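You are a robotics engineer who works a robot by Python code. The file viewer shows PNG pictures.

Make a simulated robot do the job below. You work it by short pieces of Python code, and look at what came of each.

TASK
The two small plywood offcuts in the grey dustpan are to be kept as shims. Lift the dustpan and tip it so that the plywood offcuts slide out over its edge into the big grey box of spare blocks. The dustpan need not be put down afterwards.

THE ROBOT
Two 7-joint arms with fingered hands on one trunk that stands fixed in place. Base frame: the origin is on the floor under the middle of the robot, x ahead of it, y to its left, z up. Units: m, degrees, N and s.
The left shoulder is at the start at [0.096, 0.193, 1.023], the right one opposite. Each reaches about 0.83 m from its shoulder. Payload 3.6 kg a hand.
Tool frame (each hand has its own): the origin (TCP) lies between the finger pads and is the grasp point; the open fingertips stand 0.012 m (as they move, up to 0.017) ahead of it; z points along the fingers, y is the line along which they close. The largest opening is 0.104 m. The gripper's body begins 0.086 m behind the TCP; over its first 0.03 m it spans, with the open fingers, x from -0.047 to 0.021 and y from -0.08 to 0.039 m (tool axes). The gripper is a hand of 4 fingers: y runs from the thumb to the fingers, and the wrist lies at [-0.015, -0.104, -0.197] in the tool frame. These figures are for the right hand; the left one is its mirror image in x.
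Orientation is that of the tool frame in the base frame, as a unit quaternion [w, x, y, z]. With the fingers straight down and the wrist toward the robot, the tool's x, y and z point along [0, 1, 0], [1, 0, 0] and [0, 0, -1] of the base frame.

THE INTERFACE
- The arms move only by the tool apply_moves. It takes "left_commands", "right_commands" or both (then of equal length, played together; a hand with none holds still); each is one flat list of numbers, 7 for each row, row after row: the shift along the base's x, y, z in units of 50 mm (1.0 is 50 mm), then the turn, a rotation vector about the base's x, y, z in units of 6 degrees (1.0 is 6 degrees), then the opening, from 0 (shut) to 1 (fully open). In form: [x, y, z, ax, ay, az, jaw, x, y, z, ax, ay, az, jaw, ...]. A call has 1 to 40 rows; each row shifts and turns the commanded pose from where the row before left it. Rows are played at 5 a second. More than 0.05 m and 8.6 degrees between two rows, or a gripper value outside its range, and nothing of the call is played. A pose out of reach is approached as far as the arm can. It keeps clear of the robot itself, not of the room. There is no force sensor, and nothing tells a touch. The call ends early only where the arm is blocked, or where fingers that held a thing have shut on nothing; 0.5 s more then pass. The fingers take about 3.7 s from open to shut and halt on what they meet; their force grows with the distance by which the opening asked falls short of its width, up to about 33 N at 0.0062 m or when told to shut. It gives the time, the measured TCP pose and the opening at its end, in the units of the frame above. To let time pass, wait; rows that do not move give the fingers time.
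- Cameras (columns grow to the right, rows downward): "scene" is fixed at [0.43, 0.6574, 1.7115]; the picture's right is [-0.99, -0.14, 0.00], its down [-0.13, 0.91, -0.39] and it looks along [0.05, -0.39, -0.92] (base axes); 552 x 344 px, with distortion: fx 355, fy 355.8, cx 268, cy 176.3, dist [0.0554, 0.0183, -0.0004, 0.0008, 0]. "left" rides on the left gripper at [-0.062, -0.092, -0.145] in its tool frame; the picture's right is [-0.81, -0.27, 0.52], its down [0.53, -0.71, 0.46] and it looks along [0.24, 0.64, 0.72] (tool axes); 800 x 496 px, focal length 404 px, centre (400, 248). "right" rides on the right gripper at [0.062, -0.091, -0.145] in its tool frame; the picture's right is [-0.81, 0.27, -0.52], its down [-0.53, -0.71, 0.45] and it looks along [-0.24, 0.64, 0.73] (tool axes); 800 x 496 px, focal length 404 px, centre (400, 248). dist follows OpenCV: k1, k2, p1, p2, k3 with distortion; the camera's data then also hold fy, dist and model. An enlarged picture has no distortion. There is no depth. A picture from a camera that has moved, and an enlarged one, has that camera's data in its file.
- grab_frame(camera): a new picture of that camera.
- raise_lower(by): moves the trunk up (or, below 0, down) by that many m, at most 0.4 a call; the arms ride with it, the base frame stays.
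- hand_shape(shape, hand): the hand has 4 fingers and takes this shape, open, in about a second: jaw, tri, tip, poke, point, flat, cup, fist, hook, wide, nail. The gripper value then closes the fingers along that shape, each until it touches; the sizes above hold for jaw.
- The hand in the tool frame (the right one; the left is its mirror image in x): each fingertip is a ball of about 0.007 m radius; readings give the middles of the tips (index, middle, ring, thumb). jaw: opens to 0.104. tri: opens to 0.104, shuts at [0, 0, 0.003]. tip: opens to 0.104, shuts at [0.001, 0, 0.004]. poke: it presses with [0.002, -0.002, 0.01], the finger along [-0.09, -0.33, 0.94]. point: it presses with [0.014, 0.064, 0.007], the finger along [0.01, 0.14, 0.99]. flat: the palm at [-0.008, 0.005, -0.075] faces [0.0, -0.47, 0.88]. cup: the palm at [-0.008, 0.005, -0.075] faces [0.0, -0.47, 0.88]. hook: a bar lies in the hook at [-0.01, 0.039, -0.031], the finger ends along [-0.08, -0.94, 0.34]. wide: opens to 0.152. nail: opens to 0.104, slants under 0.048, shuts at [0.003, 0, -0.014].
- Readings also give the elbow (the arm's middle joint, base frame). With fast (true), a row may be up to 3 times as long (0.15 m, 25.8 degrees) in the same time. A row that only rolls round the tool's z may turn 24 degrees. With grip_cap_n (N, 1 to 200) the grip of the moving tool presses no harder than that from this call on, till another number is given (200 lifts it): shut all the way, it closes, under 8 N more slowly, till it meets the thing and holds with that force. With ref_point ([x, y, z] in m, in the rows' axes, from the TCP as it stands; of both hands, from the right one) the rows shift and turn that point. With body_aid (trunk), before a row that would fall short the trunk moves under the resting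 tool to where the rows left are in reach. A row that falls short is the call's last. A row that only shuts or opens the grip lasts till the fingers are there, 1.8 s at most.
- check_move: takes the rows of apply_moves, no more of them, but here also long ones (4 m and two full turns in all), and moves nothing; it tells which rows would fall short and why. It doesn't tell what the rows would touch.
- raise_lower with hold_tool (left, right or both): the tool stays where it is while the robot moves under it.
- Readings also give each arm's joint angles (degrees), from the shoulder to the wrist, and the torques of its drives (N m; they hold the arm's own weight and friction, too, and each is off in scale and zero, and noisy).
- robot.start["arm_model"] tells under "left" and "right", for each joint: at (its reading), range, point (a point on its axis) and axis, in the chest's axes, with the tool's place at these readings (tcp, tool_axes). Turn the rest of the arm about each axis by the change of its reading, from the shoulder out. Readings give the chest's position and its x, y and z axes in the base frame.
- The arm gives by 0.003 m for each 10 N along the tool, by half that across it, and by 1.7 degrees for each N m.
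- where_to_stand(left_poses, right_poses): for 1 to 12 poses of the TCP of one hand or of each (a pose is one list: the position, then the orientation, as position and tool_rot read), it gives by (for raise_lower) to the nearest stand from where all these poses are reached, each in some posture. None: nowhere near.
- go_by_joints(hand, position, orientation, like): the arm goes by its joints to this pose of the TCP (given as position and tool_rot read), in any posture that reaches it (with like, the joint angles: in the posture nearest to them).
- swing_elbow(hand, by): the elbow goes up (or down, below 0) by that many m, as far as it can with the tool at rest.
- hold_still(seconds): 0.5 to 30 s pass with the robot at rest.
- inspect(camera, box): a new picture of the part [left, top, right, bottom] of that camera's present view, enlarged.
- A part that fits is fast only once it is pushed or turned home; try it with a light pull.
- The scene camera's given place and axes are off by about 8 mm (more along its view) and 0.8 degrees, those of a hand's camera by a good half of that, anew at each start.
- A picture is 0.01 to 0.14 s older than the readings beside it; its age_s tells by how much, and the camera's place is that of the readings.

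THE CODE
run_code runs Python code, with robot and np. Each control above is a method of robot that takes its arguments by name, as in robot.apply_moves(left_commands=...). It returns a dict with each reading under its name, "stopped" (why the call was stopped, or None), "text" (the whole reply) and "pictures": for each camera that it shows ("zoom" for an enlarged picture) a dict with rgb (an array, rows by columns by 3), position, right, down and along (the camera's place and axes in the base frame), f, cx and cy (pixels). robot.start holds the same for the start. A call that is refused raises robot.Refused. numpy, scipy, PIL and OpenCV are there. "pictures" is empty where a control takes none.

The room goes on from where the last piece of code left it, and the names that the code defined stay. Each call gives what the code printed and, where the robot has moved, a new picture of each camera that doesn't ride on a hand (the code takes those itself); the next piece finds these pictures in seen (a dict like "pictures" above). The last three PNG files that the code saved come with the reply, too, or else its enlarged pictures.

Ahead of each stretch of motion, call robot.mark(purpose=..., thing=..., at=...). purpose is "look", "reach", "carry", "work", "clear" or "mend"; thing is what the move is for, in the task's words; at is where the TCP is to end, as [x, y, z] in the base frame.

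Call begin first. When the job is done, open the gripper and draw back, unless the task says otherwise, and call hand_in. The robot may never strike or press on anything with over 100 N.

Request:
begin()

```text
The code runs in /workdir/runs/start0.
clock: 0.0
left_position: [0.3319, 0.4684, 1.0804]
left_tool_rot: [0.0, 0.707, 0.707, 0.0]
left_grip_width: 0.1037
left_shape: jaw
left_fingertips: [[-0.0054, 0.0588, 0.0031], [0.0112, 0.0595, 0.0049], [0.0278, 0.0607, 0.0003], [-0.0002, -0.0588, 0.0021]]
left_joint angles: [10.0, 84.3, 89.3, 105.9, 94.8, -115.2, 11.3]
left_joint torques: [3.92, 11.69, 4.2, -0.24, -0.16, 0.72, 0.01]
left_elbow: [0.095, 0.5068, 1.0206]
right_position: [0.6016, 0.0177, 1.0063]
right_tool_rot: [0.0, 0.707, 0.707, 0.001]
right_grip_width: 0.1038
right_shape: jaw
right_fingertips: [[0.0056, 0.0579, 0.0033], [-0.0114, 0.059, 0.0038], [-0.0289, 0.0589, -0.0004], [0.0006, -0.0601, 0.0016]]
right_joint angles: [139.3, 15.2, -73.6, 85.4, -114.5, 96.9, -114.8]
right_joint torques: [15.15, 0.73, 6.83, 0.87, -0.57, -0.32, 0.12]
right_elbow: [0.3926, -0.2452, 1.098]
trunk travel left (down, up): [-0.251, 0.286]
chest position: [0.0804, 0.0, 1.035]
chest axes: [[0.8015, 0.0003, -0.5979], [-0.0004, 1.0, 0.0], [0.5979, 0.0002, 0.8015]]
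at 0 s; pictures: scene
```

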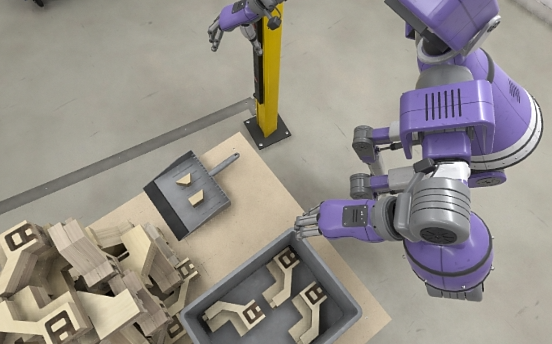

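```python
from PIL import Image
import json
print(robot.start.keys())
print(robot.start['arm_model'])
s=robot.start['pictures']['scene']
print({k:v for k,v in s.items() if k!='rgb'})
r=robot.inspect(camera='scene',box=[120,125,270,255])
z=r['pictures']['zoom']; Z1=z
print({k:v for k,v in z.items() if k!='rgb'}, z['rgb'].shape)
Image.fromarray(z['rgb']).save('z1.png')
L0=robot.grab_frame(camera='left')['pictures']['left']
R0=robot.grab_frame(camera='right')['pictures']['right']
Image.fromarray(L0['rgb']).save('l0.png');Image.fromarray(R0['rgb']).save('r0.png')
for p in (L0,R0): print({k:v for k,v in p.items() if k!='rgb'})
```

```text
dict_keys(['stopped', 'text', 'clock', 'left_position', 'left_tool_rot', 'left_grip_width', 'left_shape', 'left_fingertips', 'left_joint angles', 'left_joint torques', 'left_elbow', 'right_position', 'right_tool_rot', 'right_grip_width', 'right_shape', 'right_fingertips', 'right_joint angles', 'right_joint torques', 'right_elbow', 'trunk travel left (down, up)', 'chest position', 'chest axes', 'pictures', 'arm_model'])
{'left': {'at': [9.97, 84.3, 89.34, 105.89, 94.77, -115.17, 11.26], 'range': [[-66.0, 170.0], [-23.0, 147.0], [-147.0, 147.0], [2.0, 144.0], [-164.0, 164.0], [-115.0, 115.0], [-172.0, 172.0]], 'point': [[0.02, 0.1246, 0.0], [0.02, 0.1926, 0.0], [0.0216, 0.2857, -0.0092], [0.0207, 0.506, -0.0019], [0.0052, 0.5184, 0.0927], [-0.026, 0.4837, 0.2829], [0.0267, 0.4838, 0.2675]], 'axis': [[0.0, -1.0, 0.0], [0.9849, 0.0, 0.1731], [-0.0172, -0.995, 0.0979], [0.9868, -0.0011, 0.1618], [0.1595, 0.1768, -0.9712], [-0.0547, -0.9807, -0.1875], [-0.9599, 0.0, 0.2803]], 'slides': [False, False, False, False, False, False, False], 'tcp': [0.1756, 0.4688, 0.1873], 'tool_axes': [[0.0, 1.0, 0.0001], [0.8015, 0.0, 0.598], [0.598, 0.0001, -0.8015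]]}, 'right': {'at': [139.26, 15.18, -73.56, 85.36, -114.48, 96.9, -114.8], 'range': [[-66.0, 170.0], [-23.0, 147.0], [-147.0, 147.0], [2.0, 144.0], [-164.0, 164.0], [-115.0, 115.0], [-172.0, 172.0]], 'point': [[0.02, -0.1246, 0.0], [0.02, -0.1926, 0.0], [0.079, -0.2171, 0.0684], [0.215, -0.2473, 0.2391], [0.2335, -0.174, 0.2994], [0.2336, 0.0025, 0.3841], [0.2865, 0.0025, 0.3688]], 'axis': [[0.0, -1.0, 0.0], [0.7577, 0.0, -0.6526], [0.6298, -0.2619, 0.7313], [-0.7751, -0.2731, 0.5698], [0.0007, 0.9014, 0.4329], [-0.2538, 0.4189, -0.8718], [0.9602, 0.0002, -0.2794]], 'slides': [False, False, False, False, False, False, False], 'tcp': [0.4354, 0.0175, 0.2887], 'tool_axes': [[-0.0004, 1.0, -0.0005], [0.801, 0.0006, 0.5987], [0.5987, -0.0001, -0.801]]}}
{'position': array([0.43  , 0.6574, 1.7115]), 'right': array([-0.9903, -0.1389,  0.    ]), 'down': array([-0.1279,  0.912 , -0.3896]), 'along': array([ 0.0541, -0.3859, -0.921 ]), 'f': 355.0, 'cx': 268.0, 'cy': 176.3, 'fy': 355.8, 'dist': array([ 0.0554,  0.0183, -0.0004,  0.0008,  0.    ]), 'model': 'radial', 'age_s': 0.044}
{'position': array([0.43  , 0.6574, 1.7115]), 'right': array([-0.9903, -0.1389,  0.    ]), 'down': array([-0.1279,  0.912 , -0.3896]), 'along': array([ 0.0541, -0.3859, -0.921 ]), 'f': 950.6, 'cx': 469.5, 'cy': 136.7, 'age_s': 0.044} (347, 552, 3)
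{'position': array([0.24  , 0.4066, 1.2252]), 'right': array([-0.2751, -0.8102, -0.5176]), 'down': array([-0.7131,  0.5331, -0.4555]), 'along': array([ 0.6449,  0.2438, -0.7244]), 'f': 403.8, 'cx': 400.0, 'cy': 248.0, 'age_s': 0.044}
{'position': array([0.5078, 0.0813, 1.151 ]), 'right': array([ 0.2752, -0.8101,  0.5177]), 'down': array([-0.713 , -0.5332, -0.4554]), 'along': array([ 0.6449, -0.2438, -0.7243]), 'f': 403.8, 'cx': 400.0, 'cy': 248.0, 'age_s': 0.041}
at 0 s; pictures: z1.png, l0.png, r0.png
```

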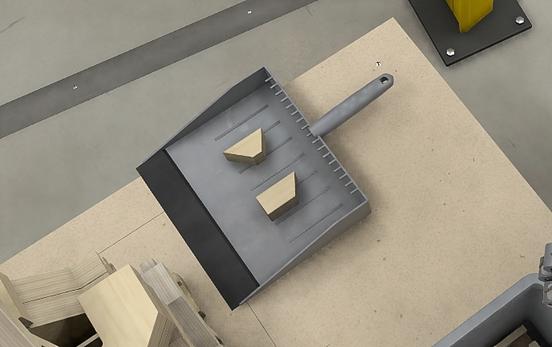

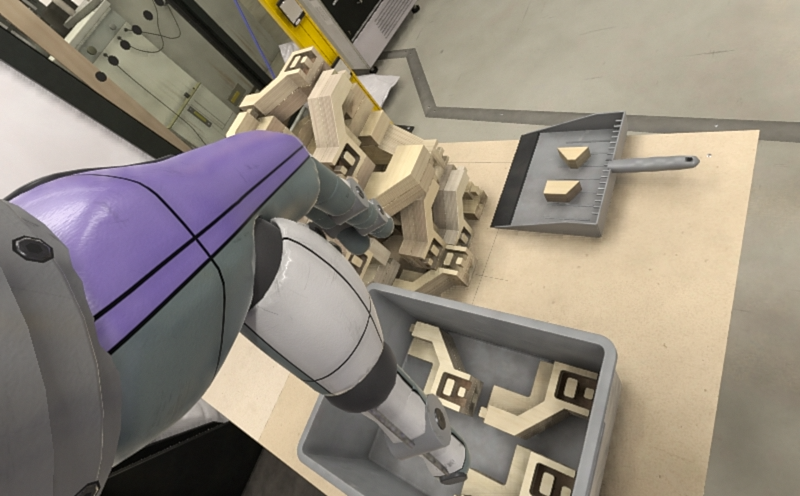

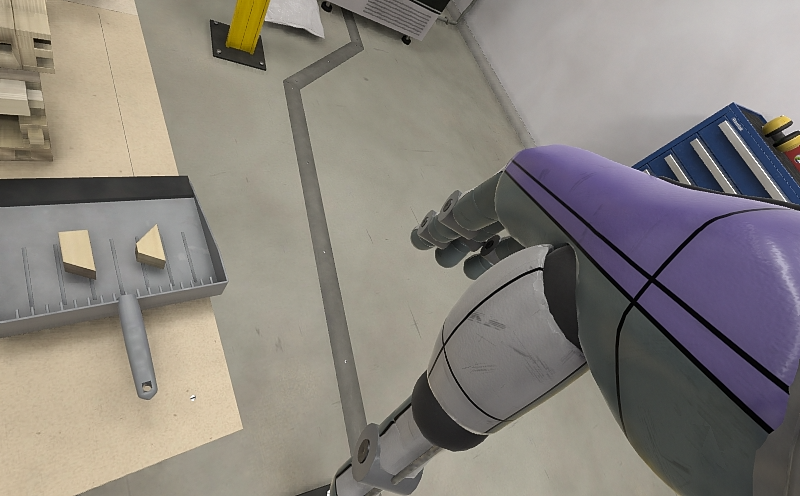

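```python
ZS=robot.inspect(camera='scene',box=[135,135,255,245])['pictures']['zoom']
ZL=robot.inspect(camera='left',box=[480,95,720,245])['pictures']['zoom']
ZR=robot.inspect(camera='right',box=[20,240,260,420])['pictures']['zoom']
for n,p in (('zs',ZS),('zl',ZL),('zr',ZR)):
    print(n,p['rgb'].shape,{k:v for k,v in p.items() if k!='rgb'})
    im=Image.fromarray(p['rgb']); im=im.resize((im.width*2,im.height*2),Image.LANCZOS); im.save(n+'.png')
```

```text
zs (347, 552, 3) {'position': array([0.43  , 0.6574, 1.7115]), 'right': array([-0.9903, -0.1389,  0.    ]), 'down': array([-0.1279,  0.912 , -0.3896]), 'along': array([ 0.0541, -0.3859, -0.921 ]), 'f': 1123.6, 'cx': 505.4, 'cy': 130.1, 'age_s': 0.044}
zl (496, 800, 3) {'position': array([0.24  , 0.4066, 1.2252]), 'right': array([-0.2751, -0.8102, -0.5176]), 'down': array([-0.7131,  0.5331, -0.4555]), 'along': array([ 0.6449,  0.2438, -0.7244]), 'f': 1335.2, 'cx': -261.3, 'cy': 505.9, 'age_s': 0.044}
zr (496, 800, 3) {'position': array([0.5078, 0.0813, 1.151 ]), 'right': array([ 0.2752, -0.8101,  0.5177]), 'down': array([-0.713 , -0.5332, -0.4554]), 'along': array([ 0.6449, -0.2438, -0.7243]), 'f': 1112.7, 'cx': 1102.2, 'cy': 22.0, 'age_s': 0.041}
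at 0 s; pictures: zs.png, zl.png, zr.png
```

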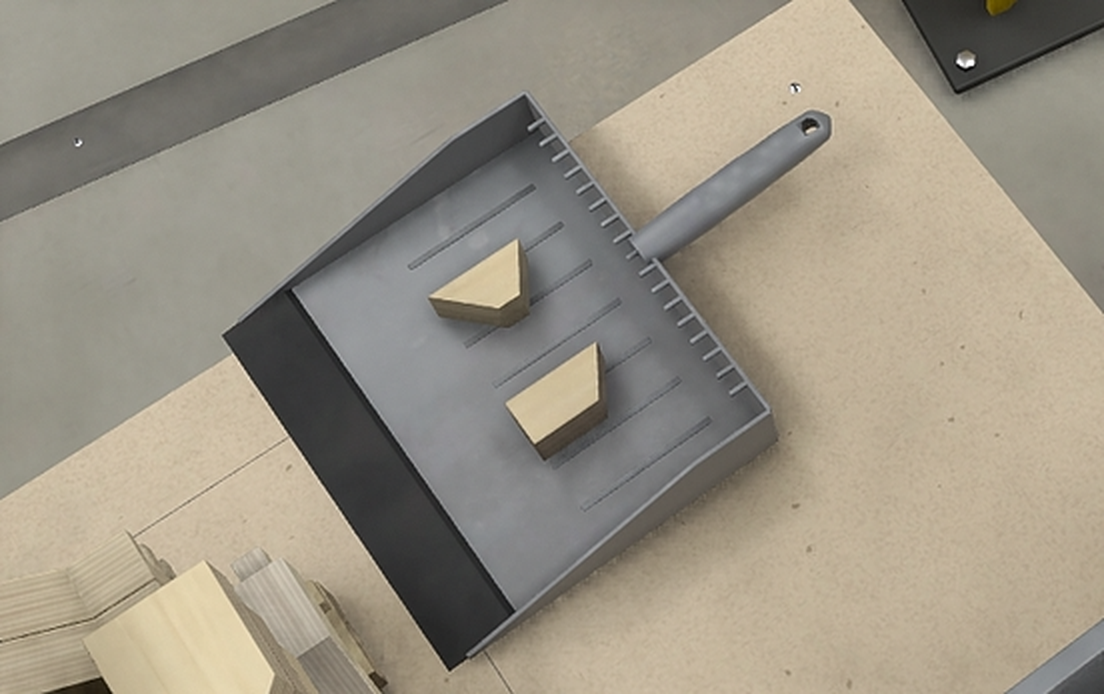

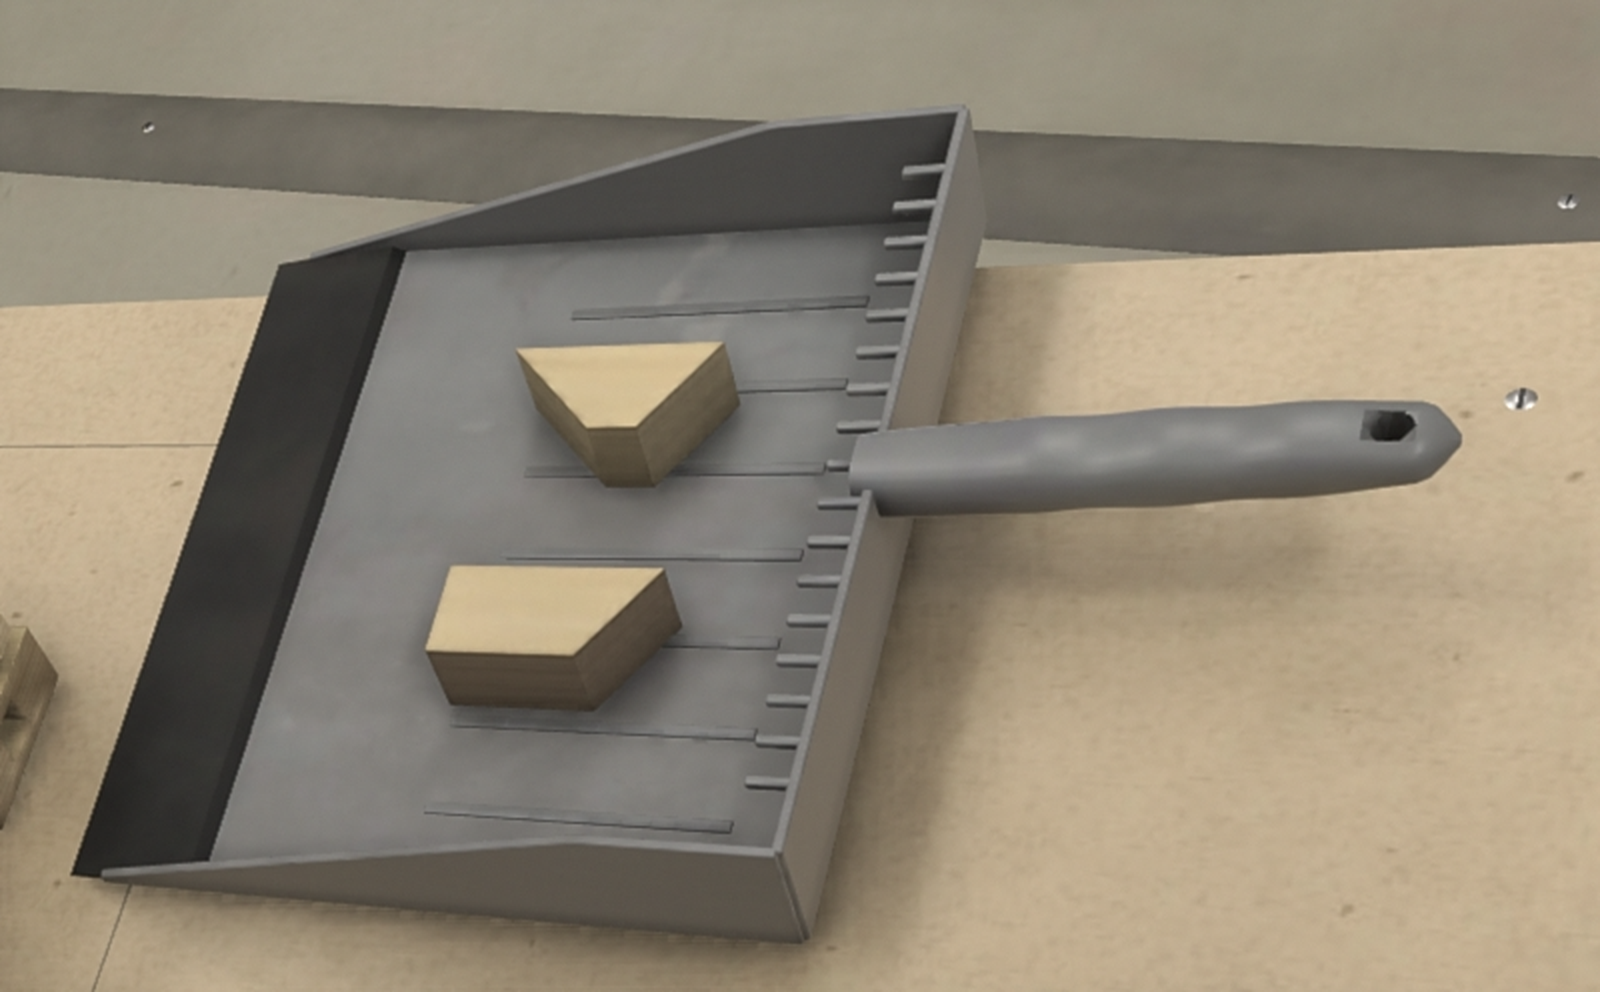

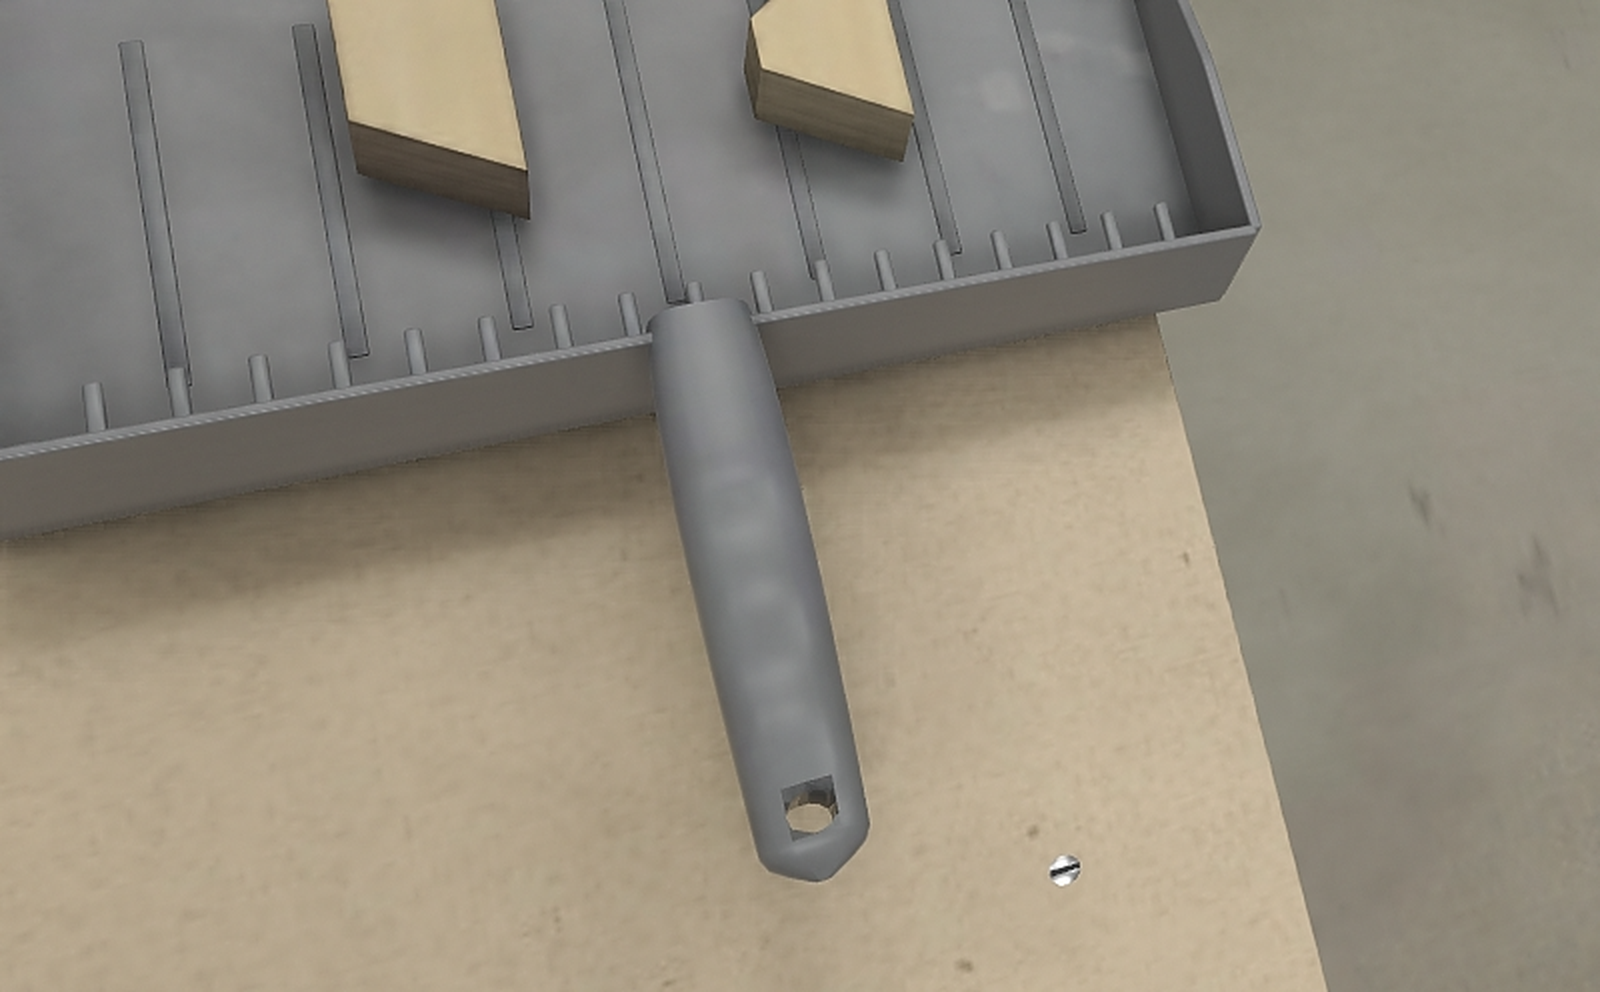

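```python
import cv2
np.set_printoptions(precision=4,suppress=True)
def ray(p,u,v,sc=1):
    u=(u+0.5)/sc-0.5; v=(v+0.5)/sc-0.5
    if 'dist' in p:
        K=np.array([[p['f'],0,p['cx']],[0,p.get('fy',p['f']),p['cy']],[0,0,1]])
        x,y=cv2.undistortPoints(np.array([[[u,v]]],float),K,np.array(p['dist']))[0,0]
    else: x=(u-p['cx'])/p['f']; y=(v-p['cy'])/p['f']
    d=x*p['right']+y*p['down']+p['along']
    return np.array(p['position']),d/np.linalg.norm(d)
def tri(rs):
    A=np.zeros((3,3));b=np.zeros(3)
    for o,d in rs:
        M=np.eye(3)-np.outer(d,d);A+=M;b+=M@o
    X=np.linalg.solve(A,b)
    return X,np.array([np.linalg.norm(np.cross(X-o,d)) for o,d in rs])
def onz(r,z):
    o,d=r; return o+d*(z-o[2])/d[2]
def proj(p,X):
    q=np.array(X)-p['position']; zz=q@p['along']
    x=q@p['right']/zz;y=q@p['down']/zz
    if 'dist' in p:
        k1,k2,p1,p2,k3=p['dist'];r2=x*x+y*y;s=1+k1*r2+k2*r2*r2
        x,y=x*s+2*p1*x*y+p2*(r2+2*x*x),y*s+p1*(r2+2*y*y)+2*p2*x*y
    return np.array([p['f']*x+p['cx'],p.get('fy',p['f'])*y+p['cy']])
pts={'screw':[(795,88),(1521,399),(1064,870)],
'hole':[(810,124),(1388,424),(810,806)],
'tip':[(830,117),(1461,436),(823,880)],
'backR_top':[(527,93),(966,106),(1259,229)],
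'backL_top':[(770,411),(778,852),None],
'backL_bot':[(777,439),(806,939),None],
'backR_bot':[None,(985,225),(1219,299)],
'lipR':[(222,335),(279,265),None],
'lipL':[(450,670),(72,875),None],
'root_top':[(640,246),(855,452),(697,303)],
'A1':[(518,239),(723,342),(913,116)],
'A2':[(521,293),(638,427),(762,68)],
'B1':[(596,343),(664,568),(527,170)],
'B2':[(601,398),(577,655),(349,121)],
}
P={}
for k,v in pts.items():
    rs=[ray(p,*q,2) for p,q in zip((ZS,ZL,ZR),v) if q]
    P[k],e=tri(rs); print(k,P[k],e, tri(rs[1:])[0] if len(rs)==3 else '')
BS=robot.inspect(camera='scene',box=[160,210,400,344])['pictures']['zoom']
BL=robot.inspect(camera='left',box=[280,260,660,496])['pictures']['zoom']
for n,p in (('bs',BS),('bl',BL)):
    im=Image.fromarray(p['rgb']); im=im.resize((im.width*2,im.height*2),Image.LANCZOS); im.save(n+'.png')
S0=robot.start['pictures']['scene']
im=Image.fromarray(S0['rgb']); im.resize((im.width*3,im.height*3),Image.LANCZOS).save('s0.png')
```

```text
screw [0.6393 0.0706 0.538 ] [0.0036 0.0046 0.0057] [0.6365 0.0704 0.5453]
hole [0.6168 0.1216 0.5978] [0.0031 0.0043 0.005 ] [0.615  0.1209 0.6032]
tip [0.6074 0.1116 0.5913] [0.004  0.0048 0.0056] [0.605  0.1109 0.5984]
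backR_top [0.7823 0.1171 0.583 ] [0.0037 0.0051 0.0044] [0.7809 0.1161 0.5871]
backL_top [0.6114 0.2863 0.5864] [0.0028 0.0028] 
backL_bot [0.6124 0.2862 0.5387] [0.0028 0.0028] 
backR_bot [0.7802 0.1166 0.5389] [0.0041 0.0041] 
lipR [0.9262 0.2737 0.5473] [0.001 0.001] 
lipL [0.7586 0.438  0.5418] [0.0013 0.0013] 
root_top [0.6976 0.2046 0.5904] [0.0024 0.004  0.0037] [0.6964 0.2036 0.594 ]
A1 [0.7704 0.2011 0.569 ] [0.0025 0.0044 0.0042] [0.7683 0.2001 0.5734]
A2 [0.761  0.2337 0.5705] [0.0019 0.0035 0.0032] [0.7595 0.2328 0.5737]
B1 [0.7141 0.2553 0.5692] [0.0028 0.004  0.0038] [0.7113 0.2536 0.575 ]
B2 [0.7041 0.2875 0.5713] [0.002  0.0031 0.003 ] [0.7021 0.2861 0.5756]
at 0 s; pictures: bs.png, bl.png, s0.png
```

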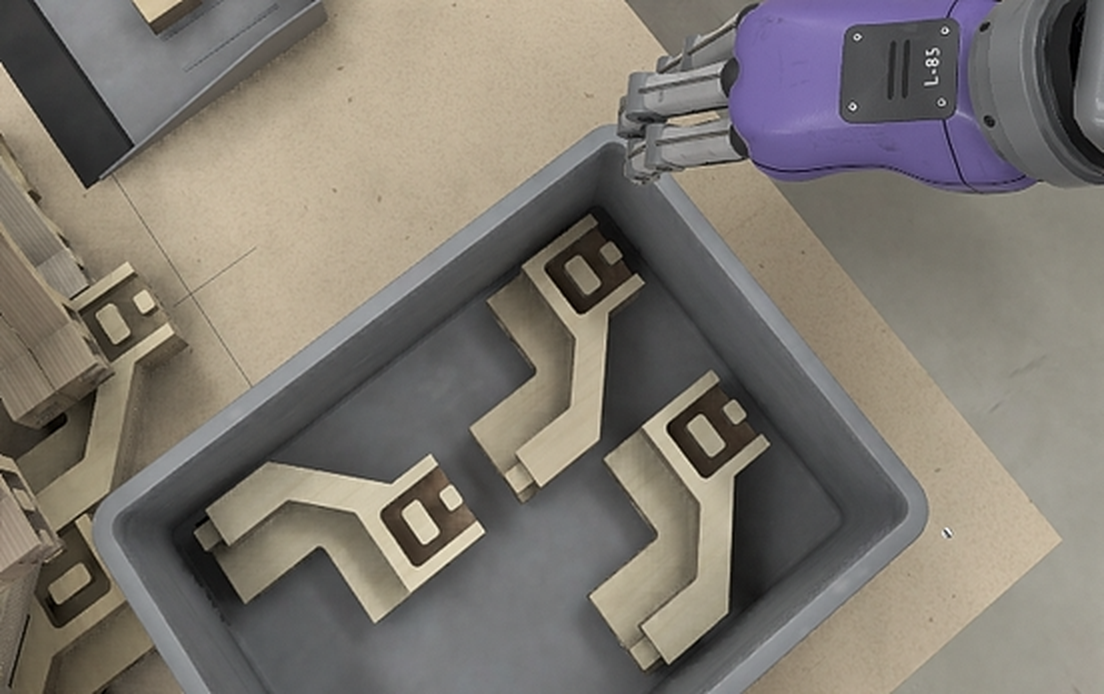

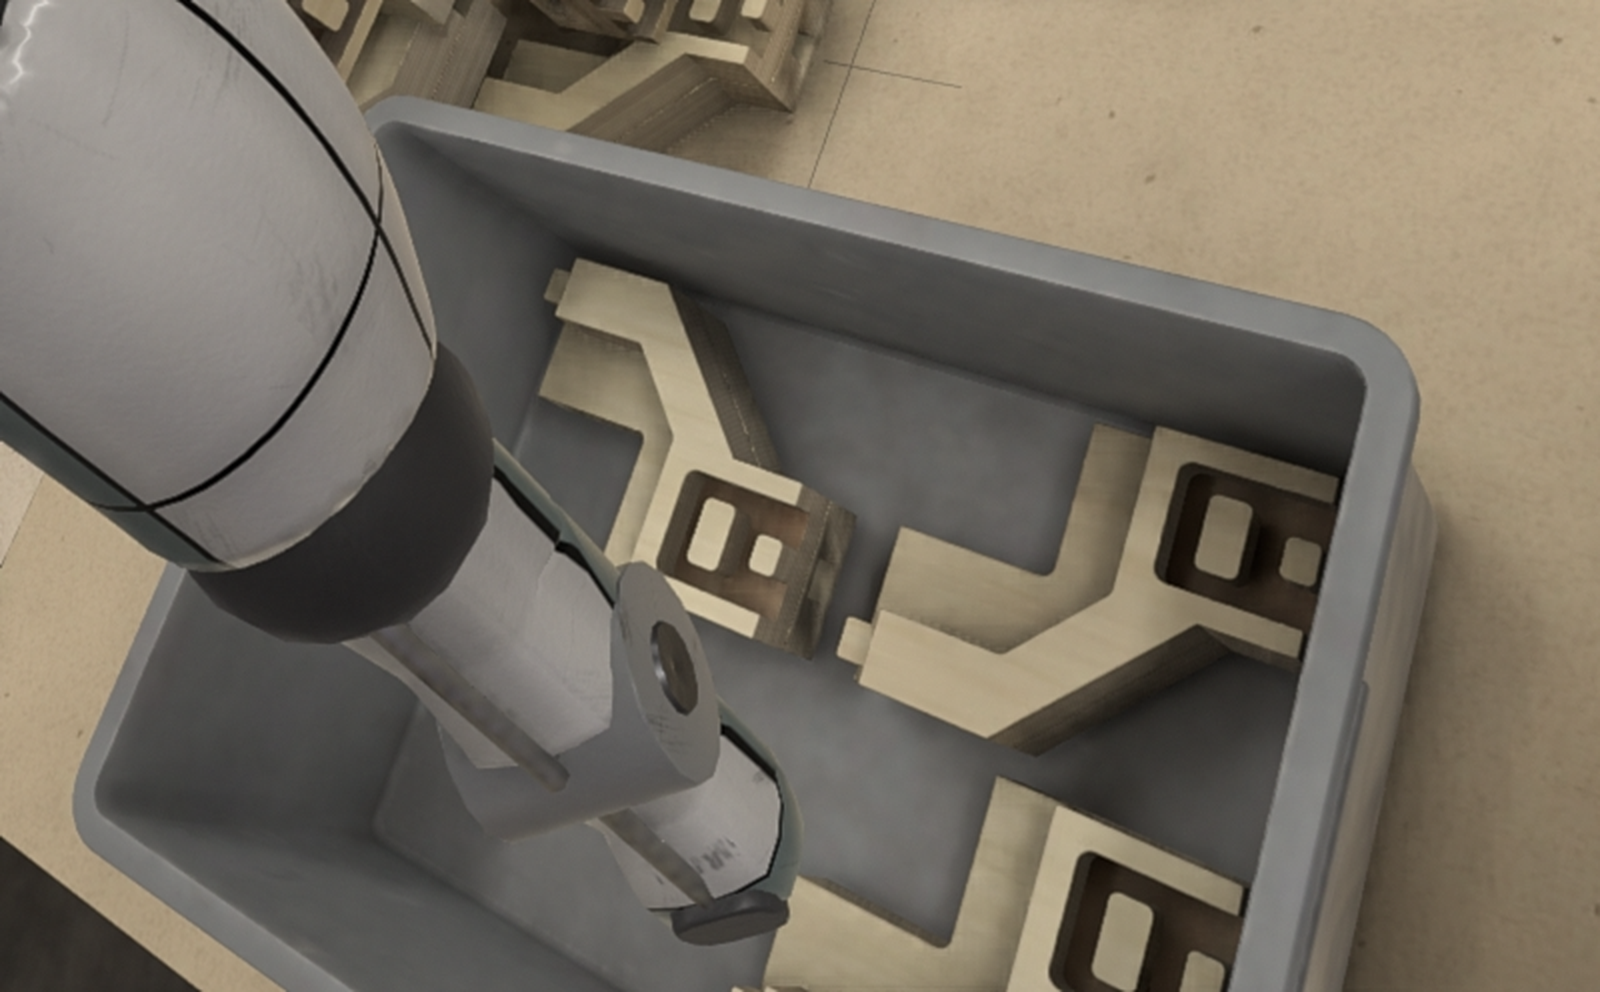

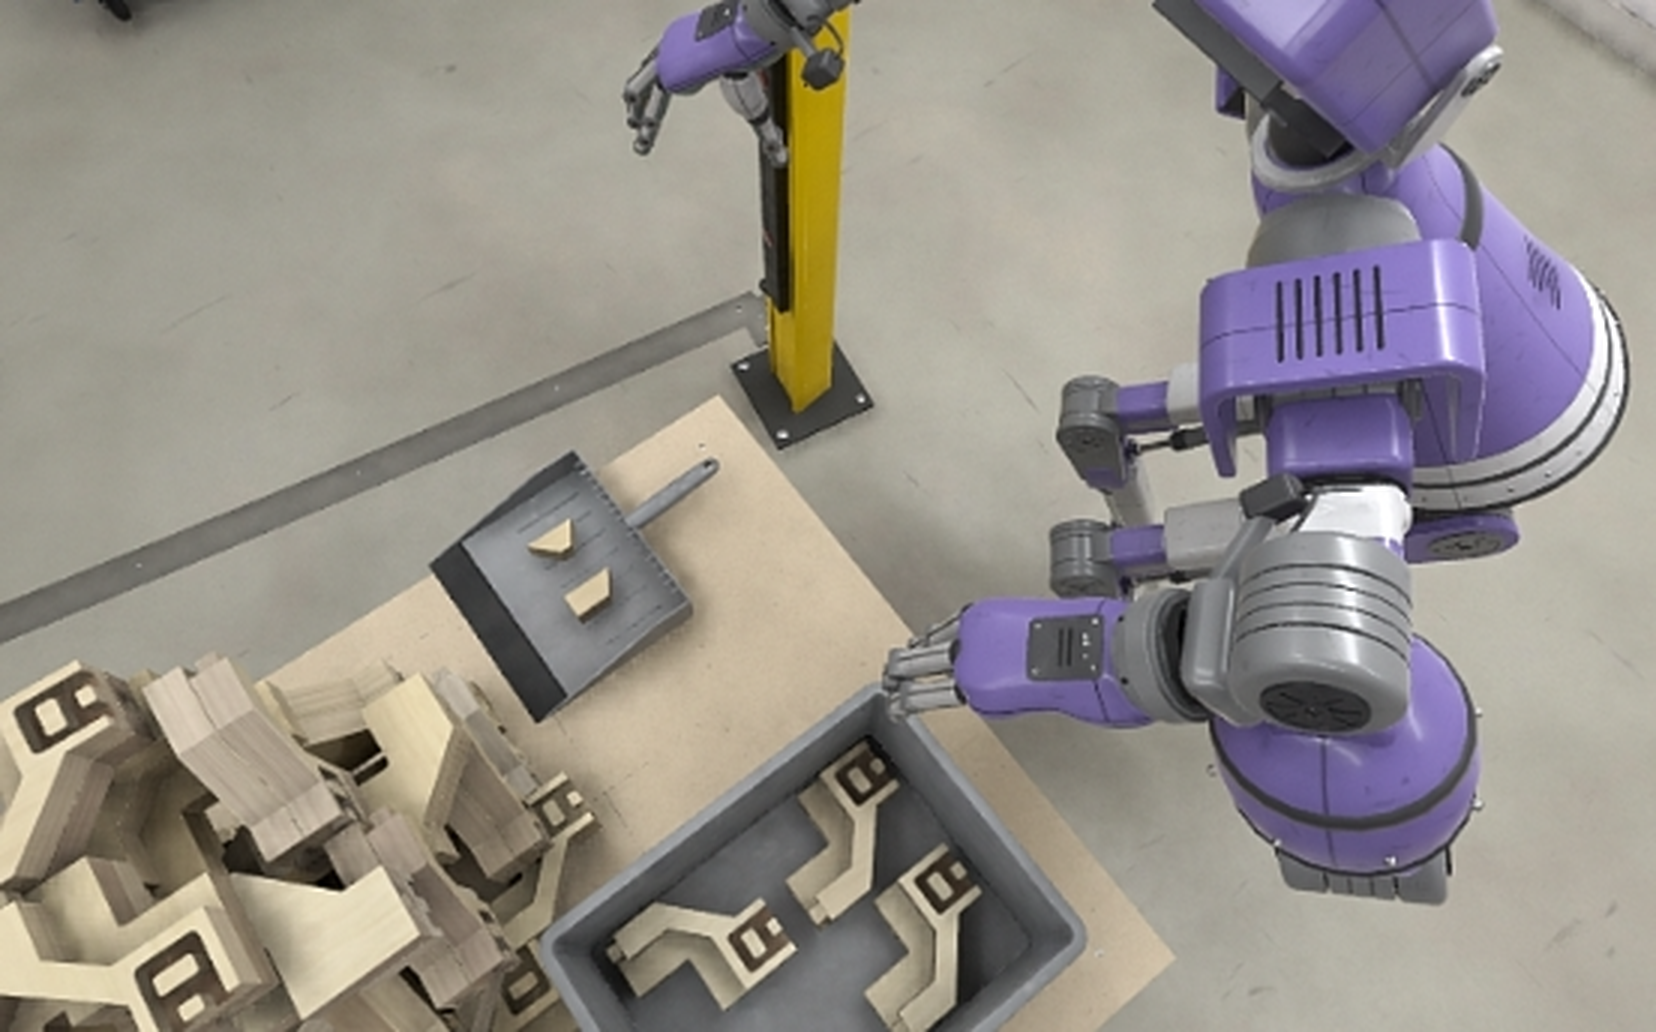

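```python
from scipy.optimize import least_squares
from scipy.spatial.transform import Rotation as Rot
obs={}
for k,v in pts.items():
    if k in('root_top',): continue
    obs[k]=[(c,p,q,2) for c,p,q in zip('SLR',(ZS,ZL,ZR),v) if q]
b={'cross':[(192,293),(852,66)],'crossend':[(256,247),(961,87)],
'blk1_a':[(272,462),(668,285)],'blk1_b':[(206,507),(577,259)],'blk1_c':[(449,497),(766,554)],'blk1_d':[(420,521),(711,533)],
'blk2_a':[(523,267),(1158,427)],'blk2_b':[(580,276),(1223,537)],'blk2_c':[(599,440),(988,738)],'blk2_d':[(470,429),(903,528)],
'blk3_a':[(644,427),(1060,804)],'blk3_b':[(604,459),(998,777)],'blk3_c':[(706,435),(1123,940)]}
for k,v in b.items(): obs[k]=[('S',BS,v[0],2),('L',BL,v[1],2)]
obs['tcorner']=[('S',S0,(719,395),3),('L',L0,(759,130),1),('R',R0,(243,429),1)]
def adj(p,x):
    R=Rot.from_rotvec(x[3:]).as_matrix(); q=dict(p)
    q['position']=p['position']+x[:3]
    for k in('right','down','along'): q[k]=R@p[k]
    return q
def res(x):
    X={'S':x[:6],'L':x[6:12],'R':x[12:]}
    out=[]
    for k,v in obs.items():
        rs=[ray(adj(p,X[c]),*q,sc) for c,p,q,sc in v]
        Y,_=tri(rs)
        for o,d in rs: out+=list(np.cross(Y-o,d)/np.linalg.norm(Y-o)/0.0008)
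    for c,s in(('S',1),('L',.55),('R',.55)):
        out+=list(X[c][:3]/(0.005*s))+list(X[c][3:]/(np.radians(.5)*s))
    return np.array(out)
sol=least_squares(res,np.zeros(18),x_scale=0.005)
CX={'S':sol.x[:6],'L':sol.x[6:12],'R':sol.x[12:]};print(CX,sol.cost)
obs['root_top']=[(c,p,q,2) for c,p,q in zip('SLR',(ZS,ZL,ZR),pts['root_top'])]
obs['rimFarR_in']=[('S',BS,(112,527),2),('L',BL,(388,123),2)]
obs['rimNearR_in']=[('S',BS,(612,141),2),('L',BL,(1358,364),2)]
for k,v in obs.items():
    P[k],e=tri([ray(adj(p,CX[c]),*q,sc) for c,p,q,sc in v]);print(k,P[k],e)
PS=robot.inspect(camera='scene',box=[0,200,220,344])['pictures']['zoom']
PL=robot.inspect(camera='left',box=[200,30,520,310])['pictures']['zoom']
for n,p in (('ps',PS),('pl',PL)):
    im=Image.fromarray(p['rgb']); im=im.resize((im.width*2,im.height*2),Image.LANCZOS); im.save(n+'.png')
```

```text
{'S': array([-0.001 , -0.0039,  0.0011, -0.005 ,  0.0027,  0.0017]), 'L': array([-0.0015, -0.0001,  0.0015, -0.002 ,  0.0008, -0.0077]), 'R': array([ 0.0017,  0.0013, -0.0018, -0.0006, -0.0021,  0.0048])} 13.797678302964975
screw [0.635  0.0691 0.5489] [0.0004 0.0003 0.0002]
hole [0.613  0.1195 0.6076] [0.0006 0.0005 0.0002]
tip [0.6038 0.1095 0.6009] [0.0003 0.0003 0.0003]
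backR_top [0.7751 0.1156 0.5953] [0.0008 0.0005 0.0003]
backL_top [0.6066 0.2808 0.593 ] [0.0004 0.0004]
backL_bot [0.6073 0.2806 0.5461] [0.0004 0.0004]
backR_bot [0.7747 0.1158 0.5477] [0.0002 0.0002]
lipR [0.9217 0.2664 0.5504] [0.0001 0.0001]
lipL [0.7525 0.4311 0.5497] [0. 0.]
A1 [0.7636 0.1982 0.5809] [0.0002 0.0004 0.0004]
A2 [0.7544 0.2303 0.5821] [0.0003 0.0004 0.0003]
B1 [0.7085 0.2515 0.5801] [0.0005 0.0006 0.0002]
B2 [0.6987 0.2832 0.5819] [0.0002 0.0004 0.0004]
cross [0.6628 0.4922 0.5502] [0.0001 0.0001]
crossend [0.6253 0.4545 0.5486] [0.0002 0.0002]
blk1_a [0.5783 0.5962 0.6128] [0.0008 0.0008]
blk1_b [0.6132 0.6293 0.6122] [0.0007 0.0007]
blk1_c [0.4637 0.6017 0.607 ] [0.0005 0.0005]
blk1_d [0.4795 0.6182 0.61  ] [0.0003 0.0003]
blk2_a [0.4373 0.4524 0.6089] [0.0003 0.0003]
blk2_b [0.3984 0.4524 0.6032] [0.0004 0.0004]
blk2_c [0.3742 0.5539 0.6061] [0. 0.]
blk2_d [0.4577 0.5564 0.5784] [0.0002 0.0002]
blk3_a [0.347  0.5416 0.6064] [0.0006 0.0006]
blk3_b [0.368  0.5629 0.5786] [0.0002 0.0002]
blk3_c [0.3068 0.5414 0.6078] [0. 0.]
tcorner [ 0.6276 -0.0064  0.5491] [0.0008 0.0007 0.0003]
root_top [0.6922 0.2016 0.6012] [0.0006 0.0005 0.0005]
rimFarR_in [0.6468 0.6479 0.7192] [0.0014 0.0014]
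rimNearR_in [0.3922 0.389  0.7196] [0.0002 0.0002]
at 0 s; pictures: ps.png, pl.png
```

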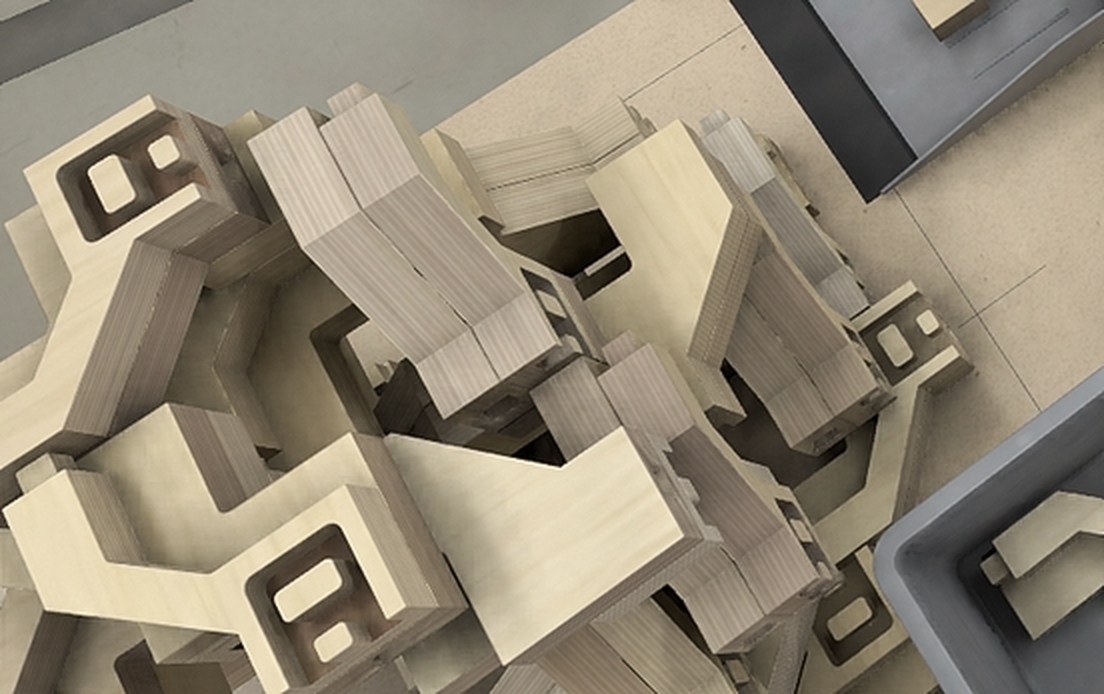

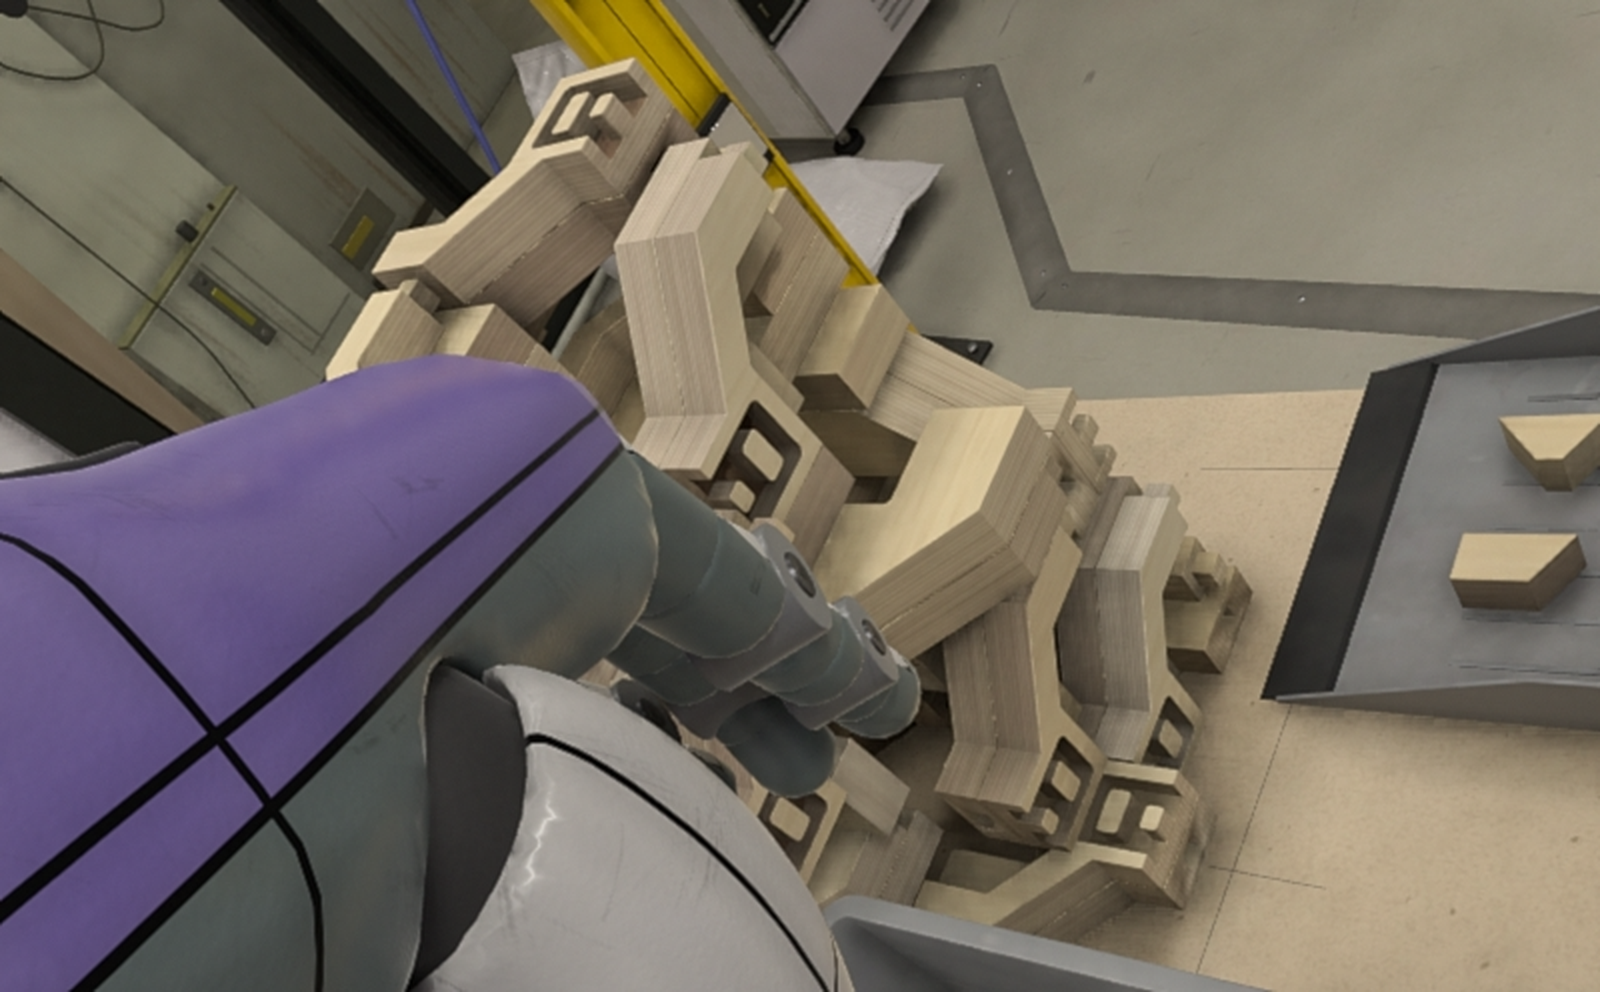

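```python
A=lambda c,p:adj(p,CX[c])
for k,(a,b_) in {'p1':((680,120),(1025,406)),'p2':((731,207),(979,513)),'p3':((417,176),(695,232)),'p4':((304,248),(615,242)),'p5':((150,96),(633,59)),'p6':((777,178),(1142,571)),'p7':((790,448),(937,791)),'p8':((587,177),(935,410))}.items():
    X,e=tri([ray(A('S',PS),*a,2),ray(A('L',PL),*b_,2)]);P[k]=X;print(k,X,e)
print('box inner corners',[onz(ray(A('S',BS),*q,2),0.72) for q in((112,527),(612,141),(908,510))],onz(ray(A('L',BL),97,805,2),0.72))
u=np.array([*(P['root_top']-P['tip'])[:2],0]);u/=np.linalg.norm(u);print(u,np.degrees(np.arctan2(u[1],u[0])))
w=P['backL_top']-P['backR_top'];print(np.degrees(np.arctan2(w[1],w[0]))-90,np.linalg.norm(w))
w=P['lipL']-P['lipR'];print(np.degrees(np.arctan2(w[1],w[0]))-90,np.linalg.norm(w))
yaw=np.radians(45.7);u=np.array([np.cos(yaw),np.sin(yaw),0]);v=np.array([-u[1],u[0],0]);zz=np.array([0,0,1.])
O=(P['backL_top']+P['backR_top'])/2;O[2]=0.549
loc=lambda X:np.array([(X-O)@u,(X-O)@v,X[2]-O[2]])
for k in P: print(k,loc(P[k]))
# handle silhouettes in right cam (z ~0.597), and left cam
for l,r_ in(((652,345),(757,325)),((672,500),(800,475)),((700,620),(825,595)),((728,740),(850,715)),((757,850),(869,820))):
    a=loc(onz(ray(A('R',ZR),*l,2),0.597));b_=loc(onz(ray(A('R',ZR),*r_,2),0.597));print(a,b_)
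def onv(r):
    o,d=r;return o+d*((O-o)@v)/(d@v)
for t,b_ in(((900,428),(900,516)),((1050,415),(1050,513)),((1200,406),(1200,504)),((1330,400),(1330,492)),((1420,402),(1420,483))):
    r1=ray(A('L',ZL),*t,2);r2=ray(A('L',ZL),*b_,2)
    a=onv(r1);b2=onv(r2);print(loc((a+b2)/2),'apparent',np.linalg.norm(np.cross(a-b2,r1[1])),r1[1]@v,r1[1][2])
print('post base',onz(ray(A('S',S0),800,390,3),0))
```

```text
p1 [0.8014 0.444  0.7835] [0.001 0.001]
p2 [0.7613 0.4875 0.7802] [0. 0.]
p3 [0.8552 0.5191 0.929 ] [0.0013 0.0013]
p4 [0.8934 0.558  0.9313] [0.0016 0.0016]
p5 [0.9688 0.5066 0.9603] [0.001 0.001]
p6 [0.7799 0.4446 0.6647] [0.001 0.001]
p7 [0.732  0.5981 0.6625] [0.0004 0.0004]
p8 [0.8418 0.4832 0.7841] [0. 0.]
box inner corners [array([0.6457, 0.649 , 0.72  ]), array([0.3923, 0.3889, 0.72  ]), array([0.2024, 0.577 , 0.72  ])] [0.4561 0.8355 0.72  ]
[0.6929 0.721  0.    ] 46.13721437405062
45.56604065552898 0.23598539953760522
45.771424306673026 0.23621042074645157
screw [-0.1314 -0.0503 -0.0001]
hole [-0.1107  0.0007  0.0586]
tip [-0.1243  0.0003  0.0519]
backR_top [-0.0003 -0.118   0.0463]
backL_top [0.0003 0.118  0.044 ]
backL_bot [ 0.0006  0.1174 -0.0029]
backR_bot [-0.0004 -0.1176 -0.0013]
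lipR [ 0.21   -0.1177  0.0014]
lipL [0.2097 0.1185 0.0007]
root_top [0.0034 0.0013 0.0522]
A1 [ 0.0508 -0.0521  0.0319]
A2 [ 0.0674 -0.0231  0.0331]
B1 [0.0504 0.0246 0.0311]
B2 [0.0664 0.0537 0.0329]
cross [0.1909 0.2254 0.0012]
crossend [ 0.1377  0.2259 -0.0004]
blk1_a [0.2063 0.3585 0.0638]
blk1_b [0.2543 0.3566 0.0632]
blk1_c [0.1301 0.4443 0.058 ]
blk1_d [0.153  0.4446 0.061 ]
blk2_a [0.0048 0.359  0.0599]
blk2_b [-0.0223  0.3868  0.0542]
blk2_c [0.0334 0.475  0.0571]
blk2_d [0.0936 0.417  0.0294]
blk3_a [0.0056 0.4859 0.0574]
blk3_b [0.0355 0.4857 0.0296]
blk3_c [-0.0226  0.5145  0.0588]
tcorner [-0.1907 -0.0977  0.0001]
rimFarR_in [0.2911 0.3456 0.1702]
rimNearR_in [-0.072   0.3469  0.1706]
p1 [0.2531 0.0925 0.2345]
p2 [0.2563 0.1515 0.2312]
p3 [0.3445 0.1064 0.38  ]
p4 [0.399  0.1063 0.3823]
p5 [0.4148 0.0164 0.4113]
p6 [0.2385 0.1083 0.1157]
p7 [0.3149 0.2498 0.1135]
p8 [0.3094 0.0909 0.2351]
[-0.0026  0.0099  0.048 ] [-0.0024 -0.0095  0.048 ]
[-0.0379  0.0119  0.048 ] [-0.0385 -0.0112  0.048 ]
[-0.0647  0.0114  0.048 ] [-0.066  -0.0109  0.048 ]
[-0.0907  0.0108  0.048 ] [-0.0926 -0.0106  0.048 ]
[-0.1141  0.0098  0.048 ] [-0.115  -0.0099  0.048 ]
[-0.0052 -0.      0.0405] apparent 0.023201435109375862 -0.5922577861620824 -0.7802132118547183
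[-0.0399  0.      0.043 ] apparent 0.025021125848408772 -0.599195288712905 -0.7844371183965588
[-0.0724  0.      0.0458] apparent 0.024192617850846886 -0.6038698328630755 -0.7879224624220907
[-0.0989 -0.      0.0485] apparent 0.022038533933512044 -0.6065860987577298 -0.7901801415219813
[-0.1164  0.      0.0494] apparent 0.019014352855076518 -0.6066124625362939 -0.7923043737588169
post base [ 0.5752 -0.351   0.    ]
at 0 s; pictures: none, as the robot has not moved
```

```python
def q2R(q): return Rot.from_quat([q[1],q[2],q[3],q[0]])
def R2q(R): x,y,z,w=R.as_quat(); return [float(w),float(x),float(y),float(z)]
W=lambda a,b,c:O+a*u+b*v+c*zz
sl=np.radians(5)
xg=u*np.cos(sl)-zz*np.sin(sl); yg=-v; Rg=Rot.from_matrix(np.c_[xg,yg,np.cross(xg,yg)])
Gl=np.array([-0.046,0,0.0375]); G=W(*Gl)
print(G,R2q(Rg))
def rows(poses,p0,R0_):
    out=[]
    for p,R,j in poses:
        out+=list((p-p0)/0.05)+list(np.degrees((R*R0_.inv()).as_rotvec())/6)+[j]
        p0,R0_=p,R
    return [float(a) for a in out]
def panR(yawd,tilt): return Rot.from_rotvec(zz*np.radians(yawd))*Rot.from_rotvec(v*np.radians(tilt))
lip0=W(0.21,0,0)
def pose_lip(lip,yawd,tilt):
    D=panR(yawd,tilt); return lip+D.apply(G-lip0), D*Rg
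p0=np.array(robot.start['left_position']);Rs=q2R(robot.start['left_tool_rot'])
for yawd,l1,l2 in((90,W(.14,.50,.21),W(.14,.48,.11)),(0,W(.14,.48,.21),W(.12,.48,.14)),(60,W(.15,.50,.21),W(.15,.48,.12))):
    ps=[(G+zz*.1,Rg,.6),(G,Rg,.6),(G+zz*.22-u*.04,Rg,.6),(*pose_lip(l1,yawd,0),.6),(*pose_lip(l2,yawd,35),.6),(*pose_lip(l2,yawd,50),.6)]
    print(yawd,[p[0] for p in ps])
    r=robot.check_move(left_commands=rows(ps,p0,Rs));print(r['text'])
H=robot.inspect(camera='scene',box=[195,0,295,62])['pictures']['zoom']
im=Image.fromarray(H['rgb']); im.resize((im.width*2,im.height*2),Image.LANCZOS).save('h.png')
```

```text
[0.6587 0.1653 0.5865] [0.016938276844544815, 0.9206475422135434, 0.38795032164187543, -0.04019633977944746]
90 [array([0.6587, 0.1653, 0.6865]), array([0.6587, 0.1653, 0.5865]), array([0.6308, 0.1367, 0.8065]), array([0.614 , 0.4688, 0.7965]), array([0.5798, 0.5022, 0.8366]), array([0.5423, 0.5388, 0.8792])]
left hand would fall short: row 2 (row 2: joint 1, 2 at its end (1 is at the shoulder); short by 0.031 m and 0.0 degrees; another posture of the arm reaches the last pose; with body_aid the robot looks for a place from which the rows are in reach)
left fingertips at the last pose, as now bent (base frame): [[0.588, 0.577, 0.882], [0.582, 0.584, 0.868], [0.573, 0.593, 0.856], [0.503, 0.496, 0.878]]
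0 [array([0.6587, 0.1653, 0.6865]), array([0.6587, 0.1653, 0.5865]), array([0.6308, 0.1367, 0.8065]), array([0.2663, 0.4504, 0.7965]), array([0.2997, 0.4847, 0.8666]), array([0.3362, 0.5221, 0.9092])]
left hand would fall short: row 2, 6 (row 2: joint 1, 2 at its end (1 is at the shoulder); short by 0.031 m and 0.0 degrees; no clear posture reaches the last pose from here; it does with the tool turned by [24.0, -6.0, -17.0] degrees about the base axes; with body_aid the robot looks for a place from which the rows are in reach)
left fingertips at the last pose, as now bent (base frame): [[0.374, 0.478, 0.912], [0.381, 0.484, 0.898], [0.391, 0.492, 0.886], [0.294, 0.563, 0.908]]
60 [array([0.6587, 0.1653, 0.6865]), array([0.6587, 0.1653, 0.5865]), array([0.6308, 0.1367, 0.8065]), array([0.507 , 0.4083, 0.7965]), array([0.503 , 0.4596, 0.8466]), array([0.4888, 0.5101, 0.8892])]
left hand would fall short: row 2 (row 2: joint 1, 2 at its end (1 is at the shoulder); short by 0.031 m and 0.0 degrees; another posture of the arm reaches the last pose; with body_aid the robot looks for a place from which the rows are in reach)
left fingertips at the last pose, as now bent (base frame): [[0.547, 0.52, 0.892], [0.546, 0.529, 0.878], [0.543, 0.542, 0.866], [0.433, 0.493, 0.888]]
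at 0 s; pictures: scene, h.png
```

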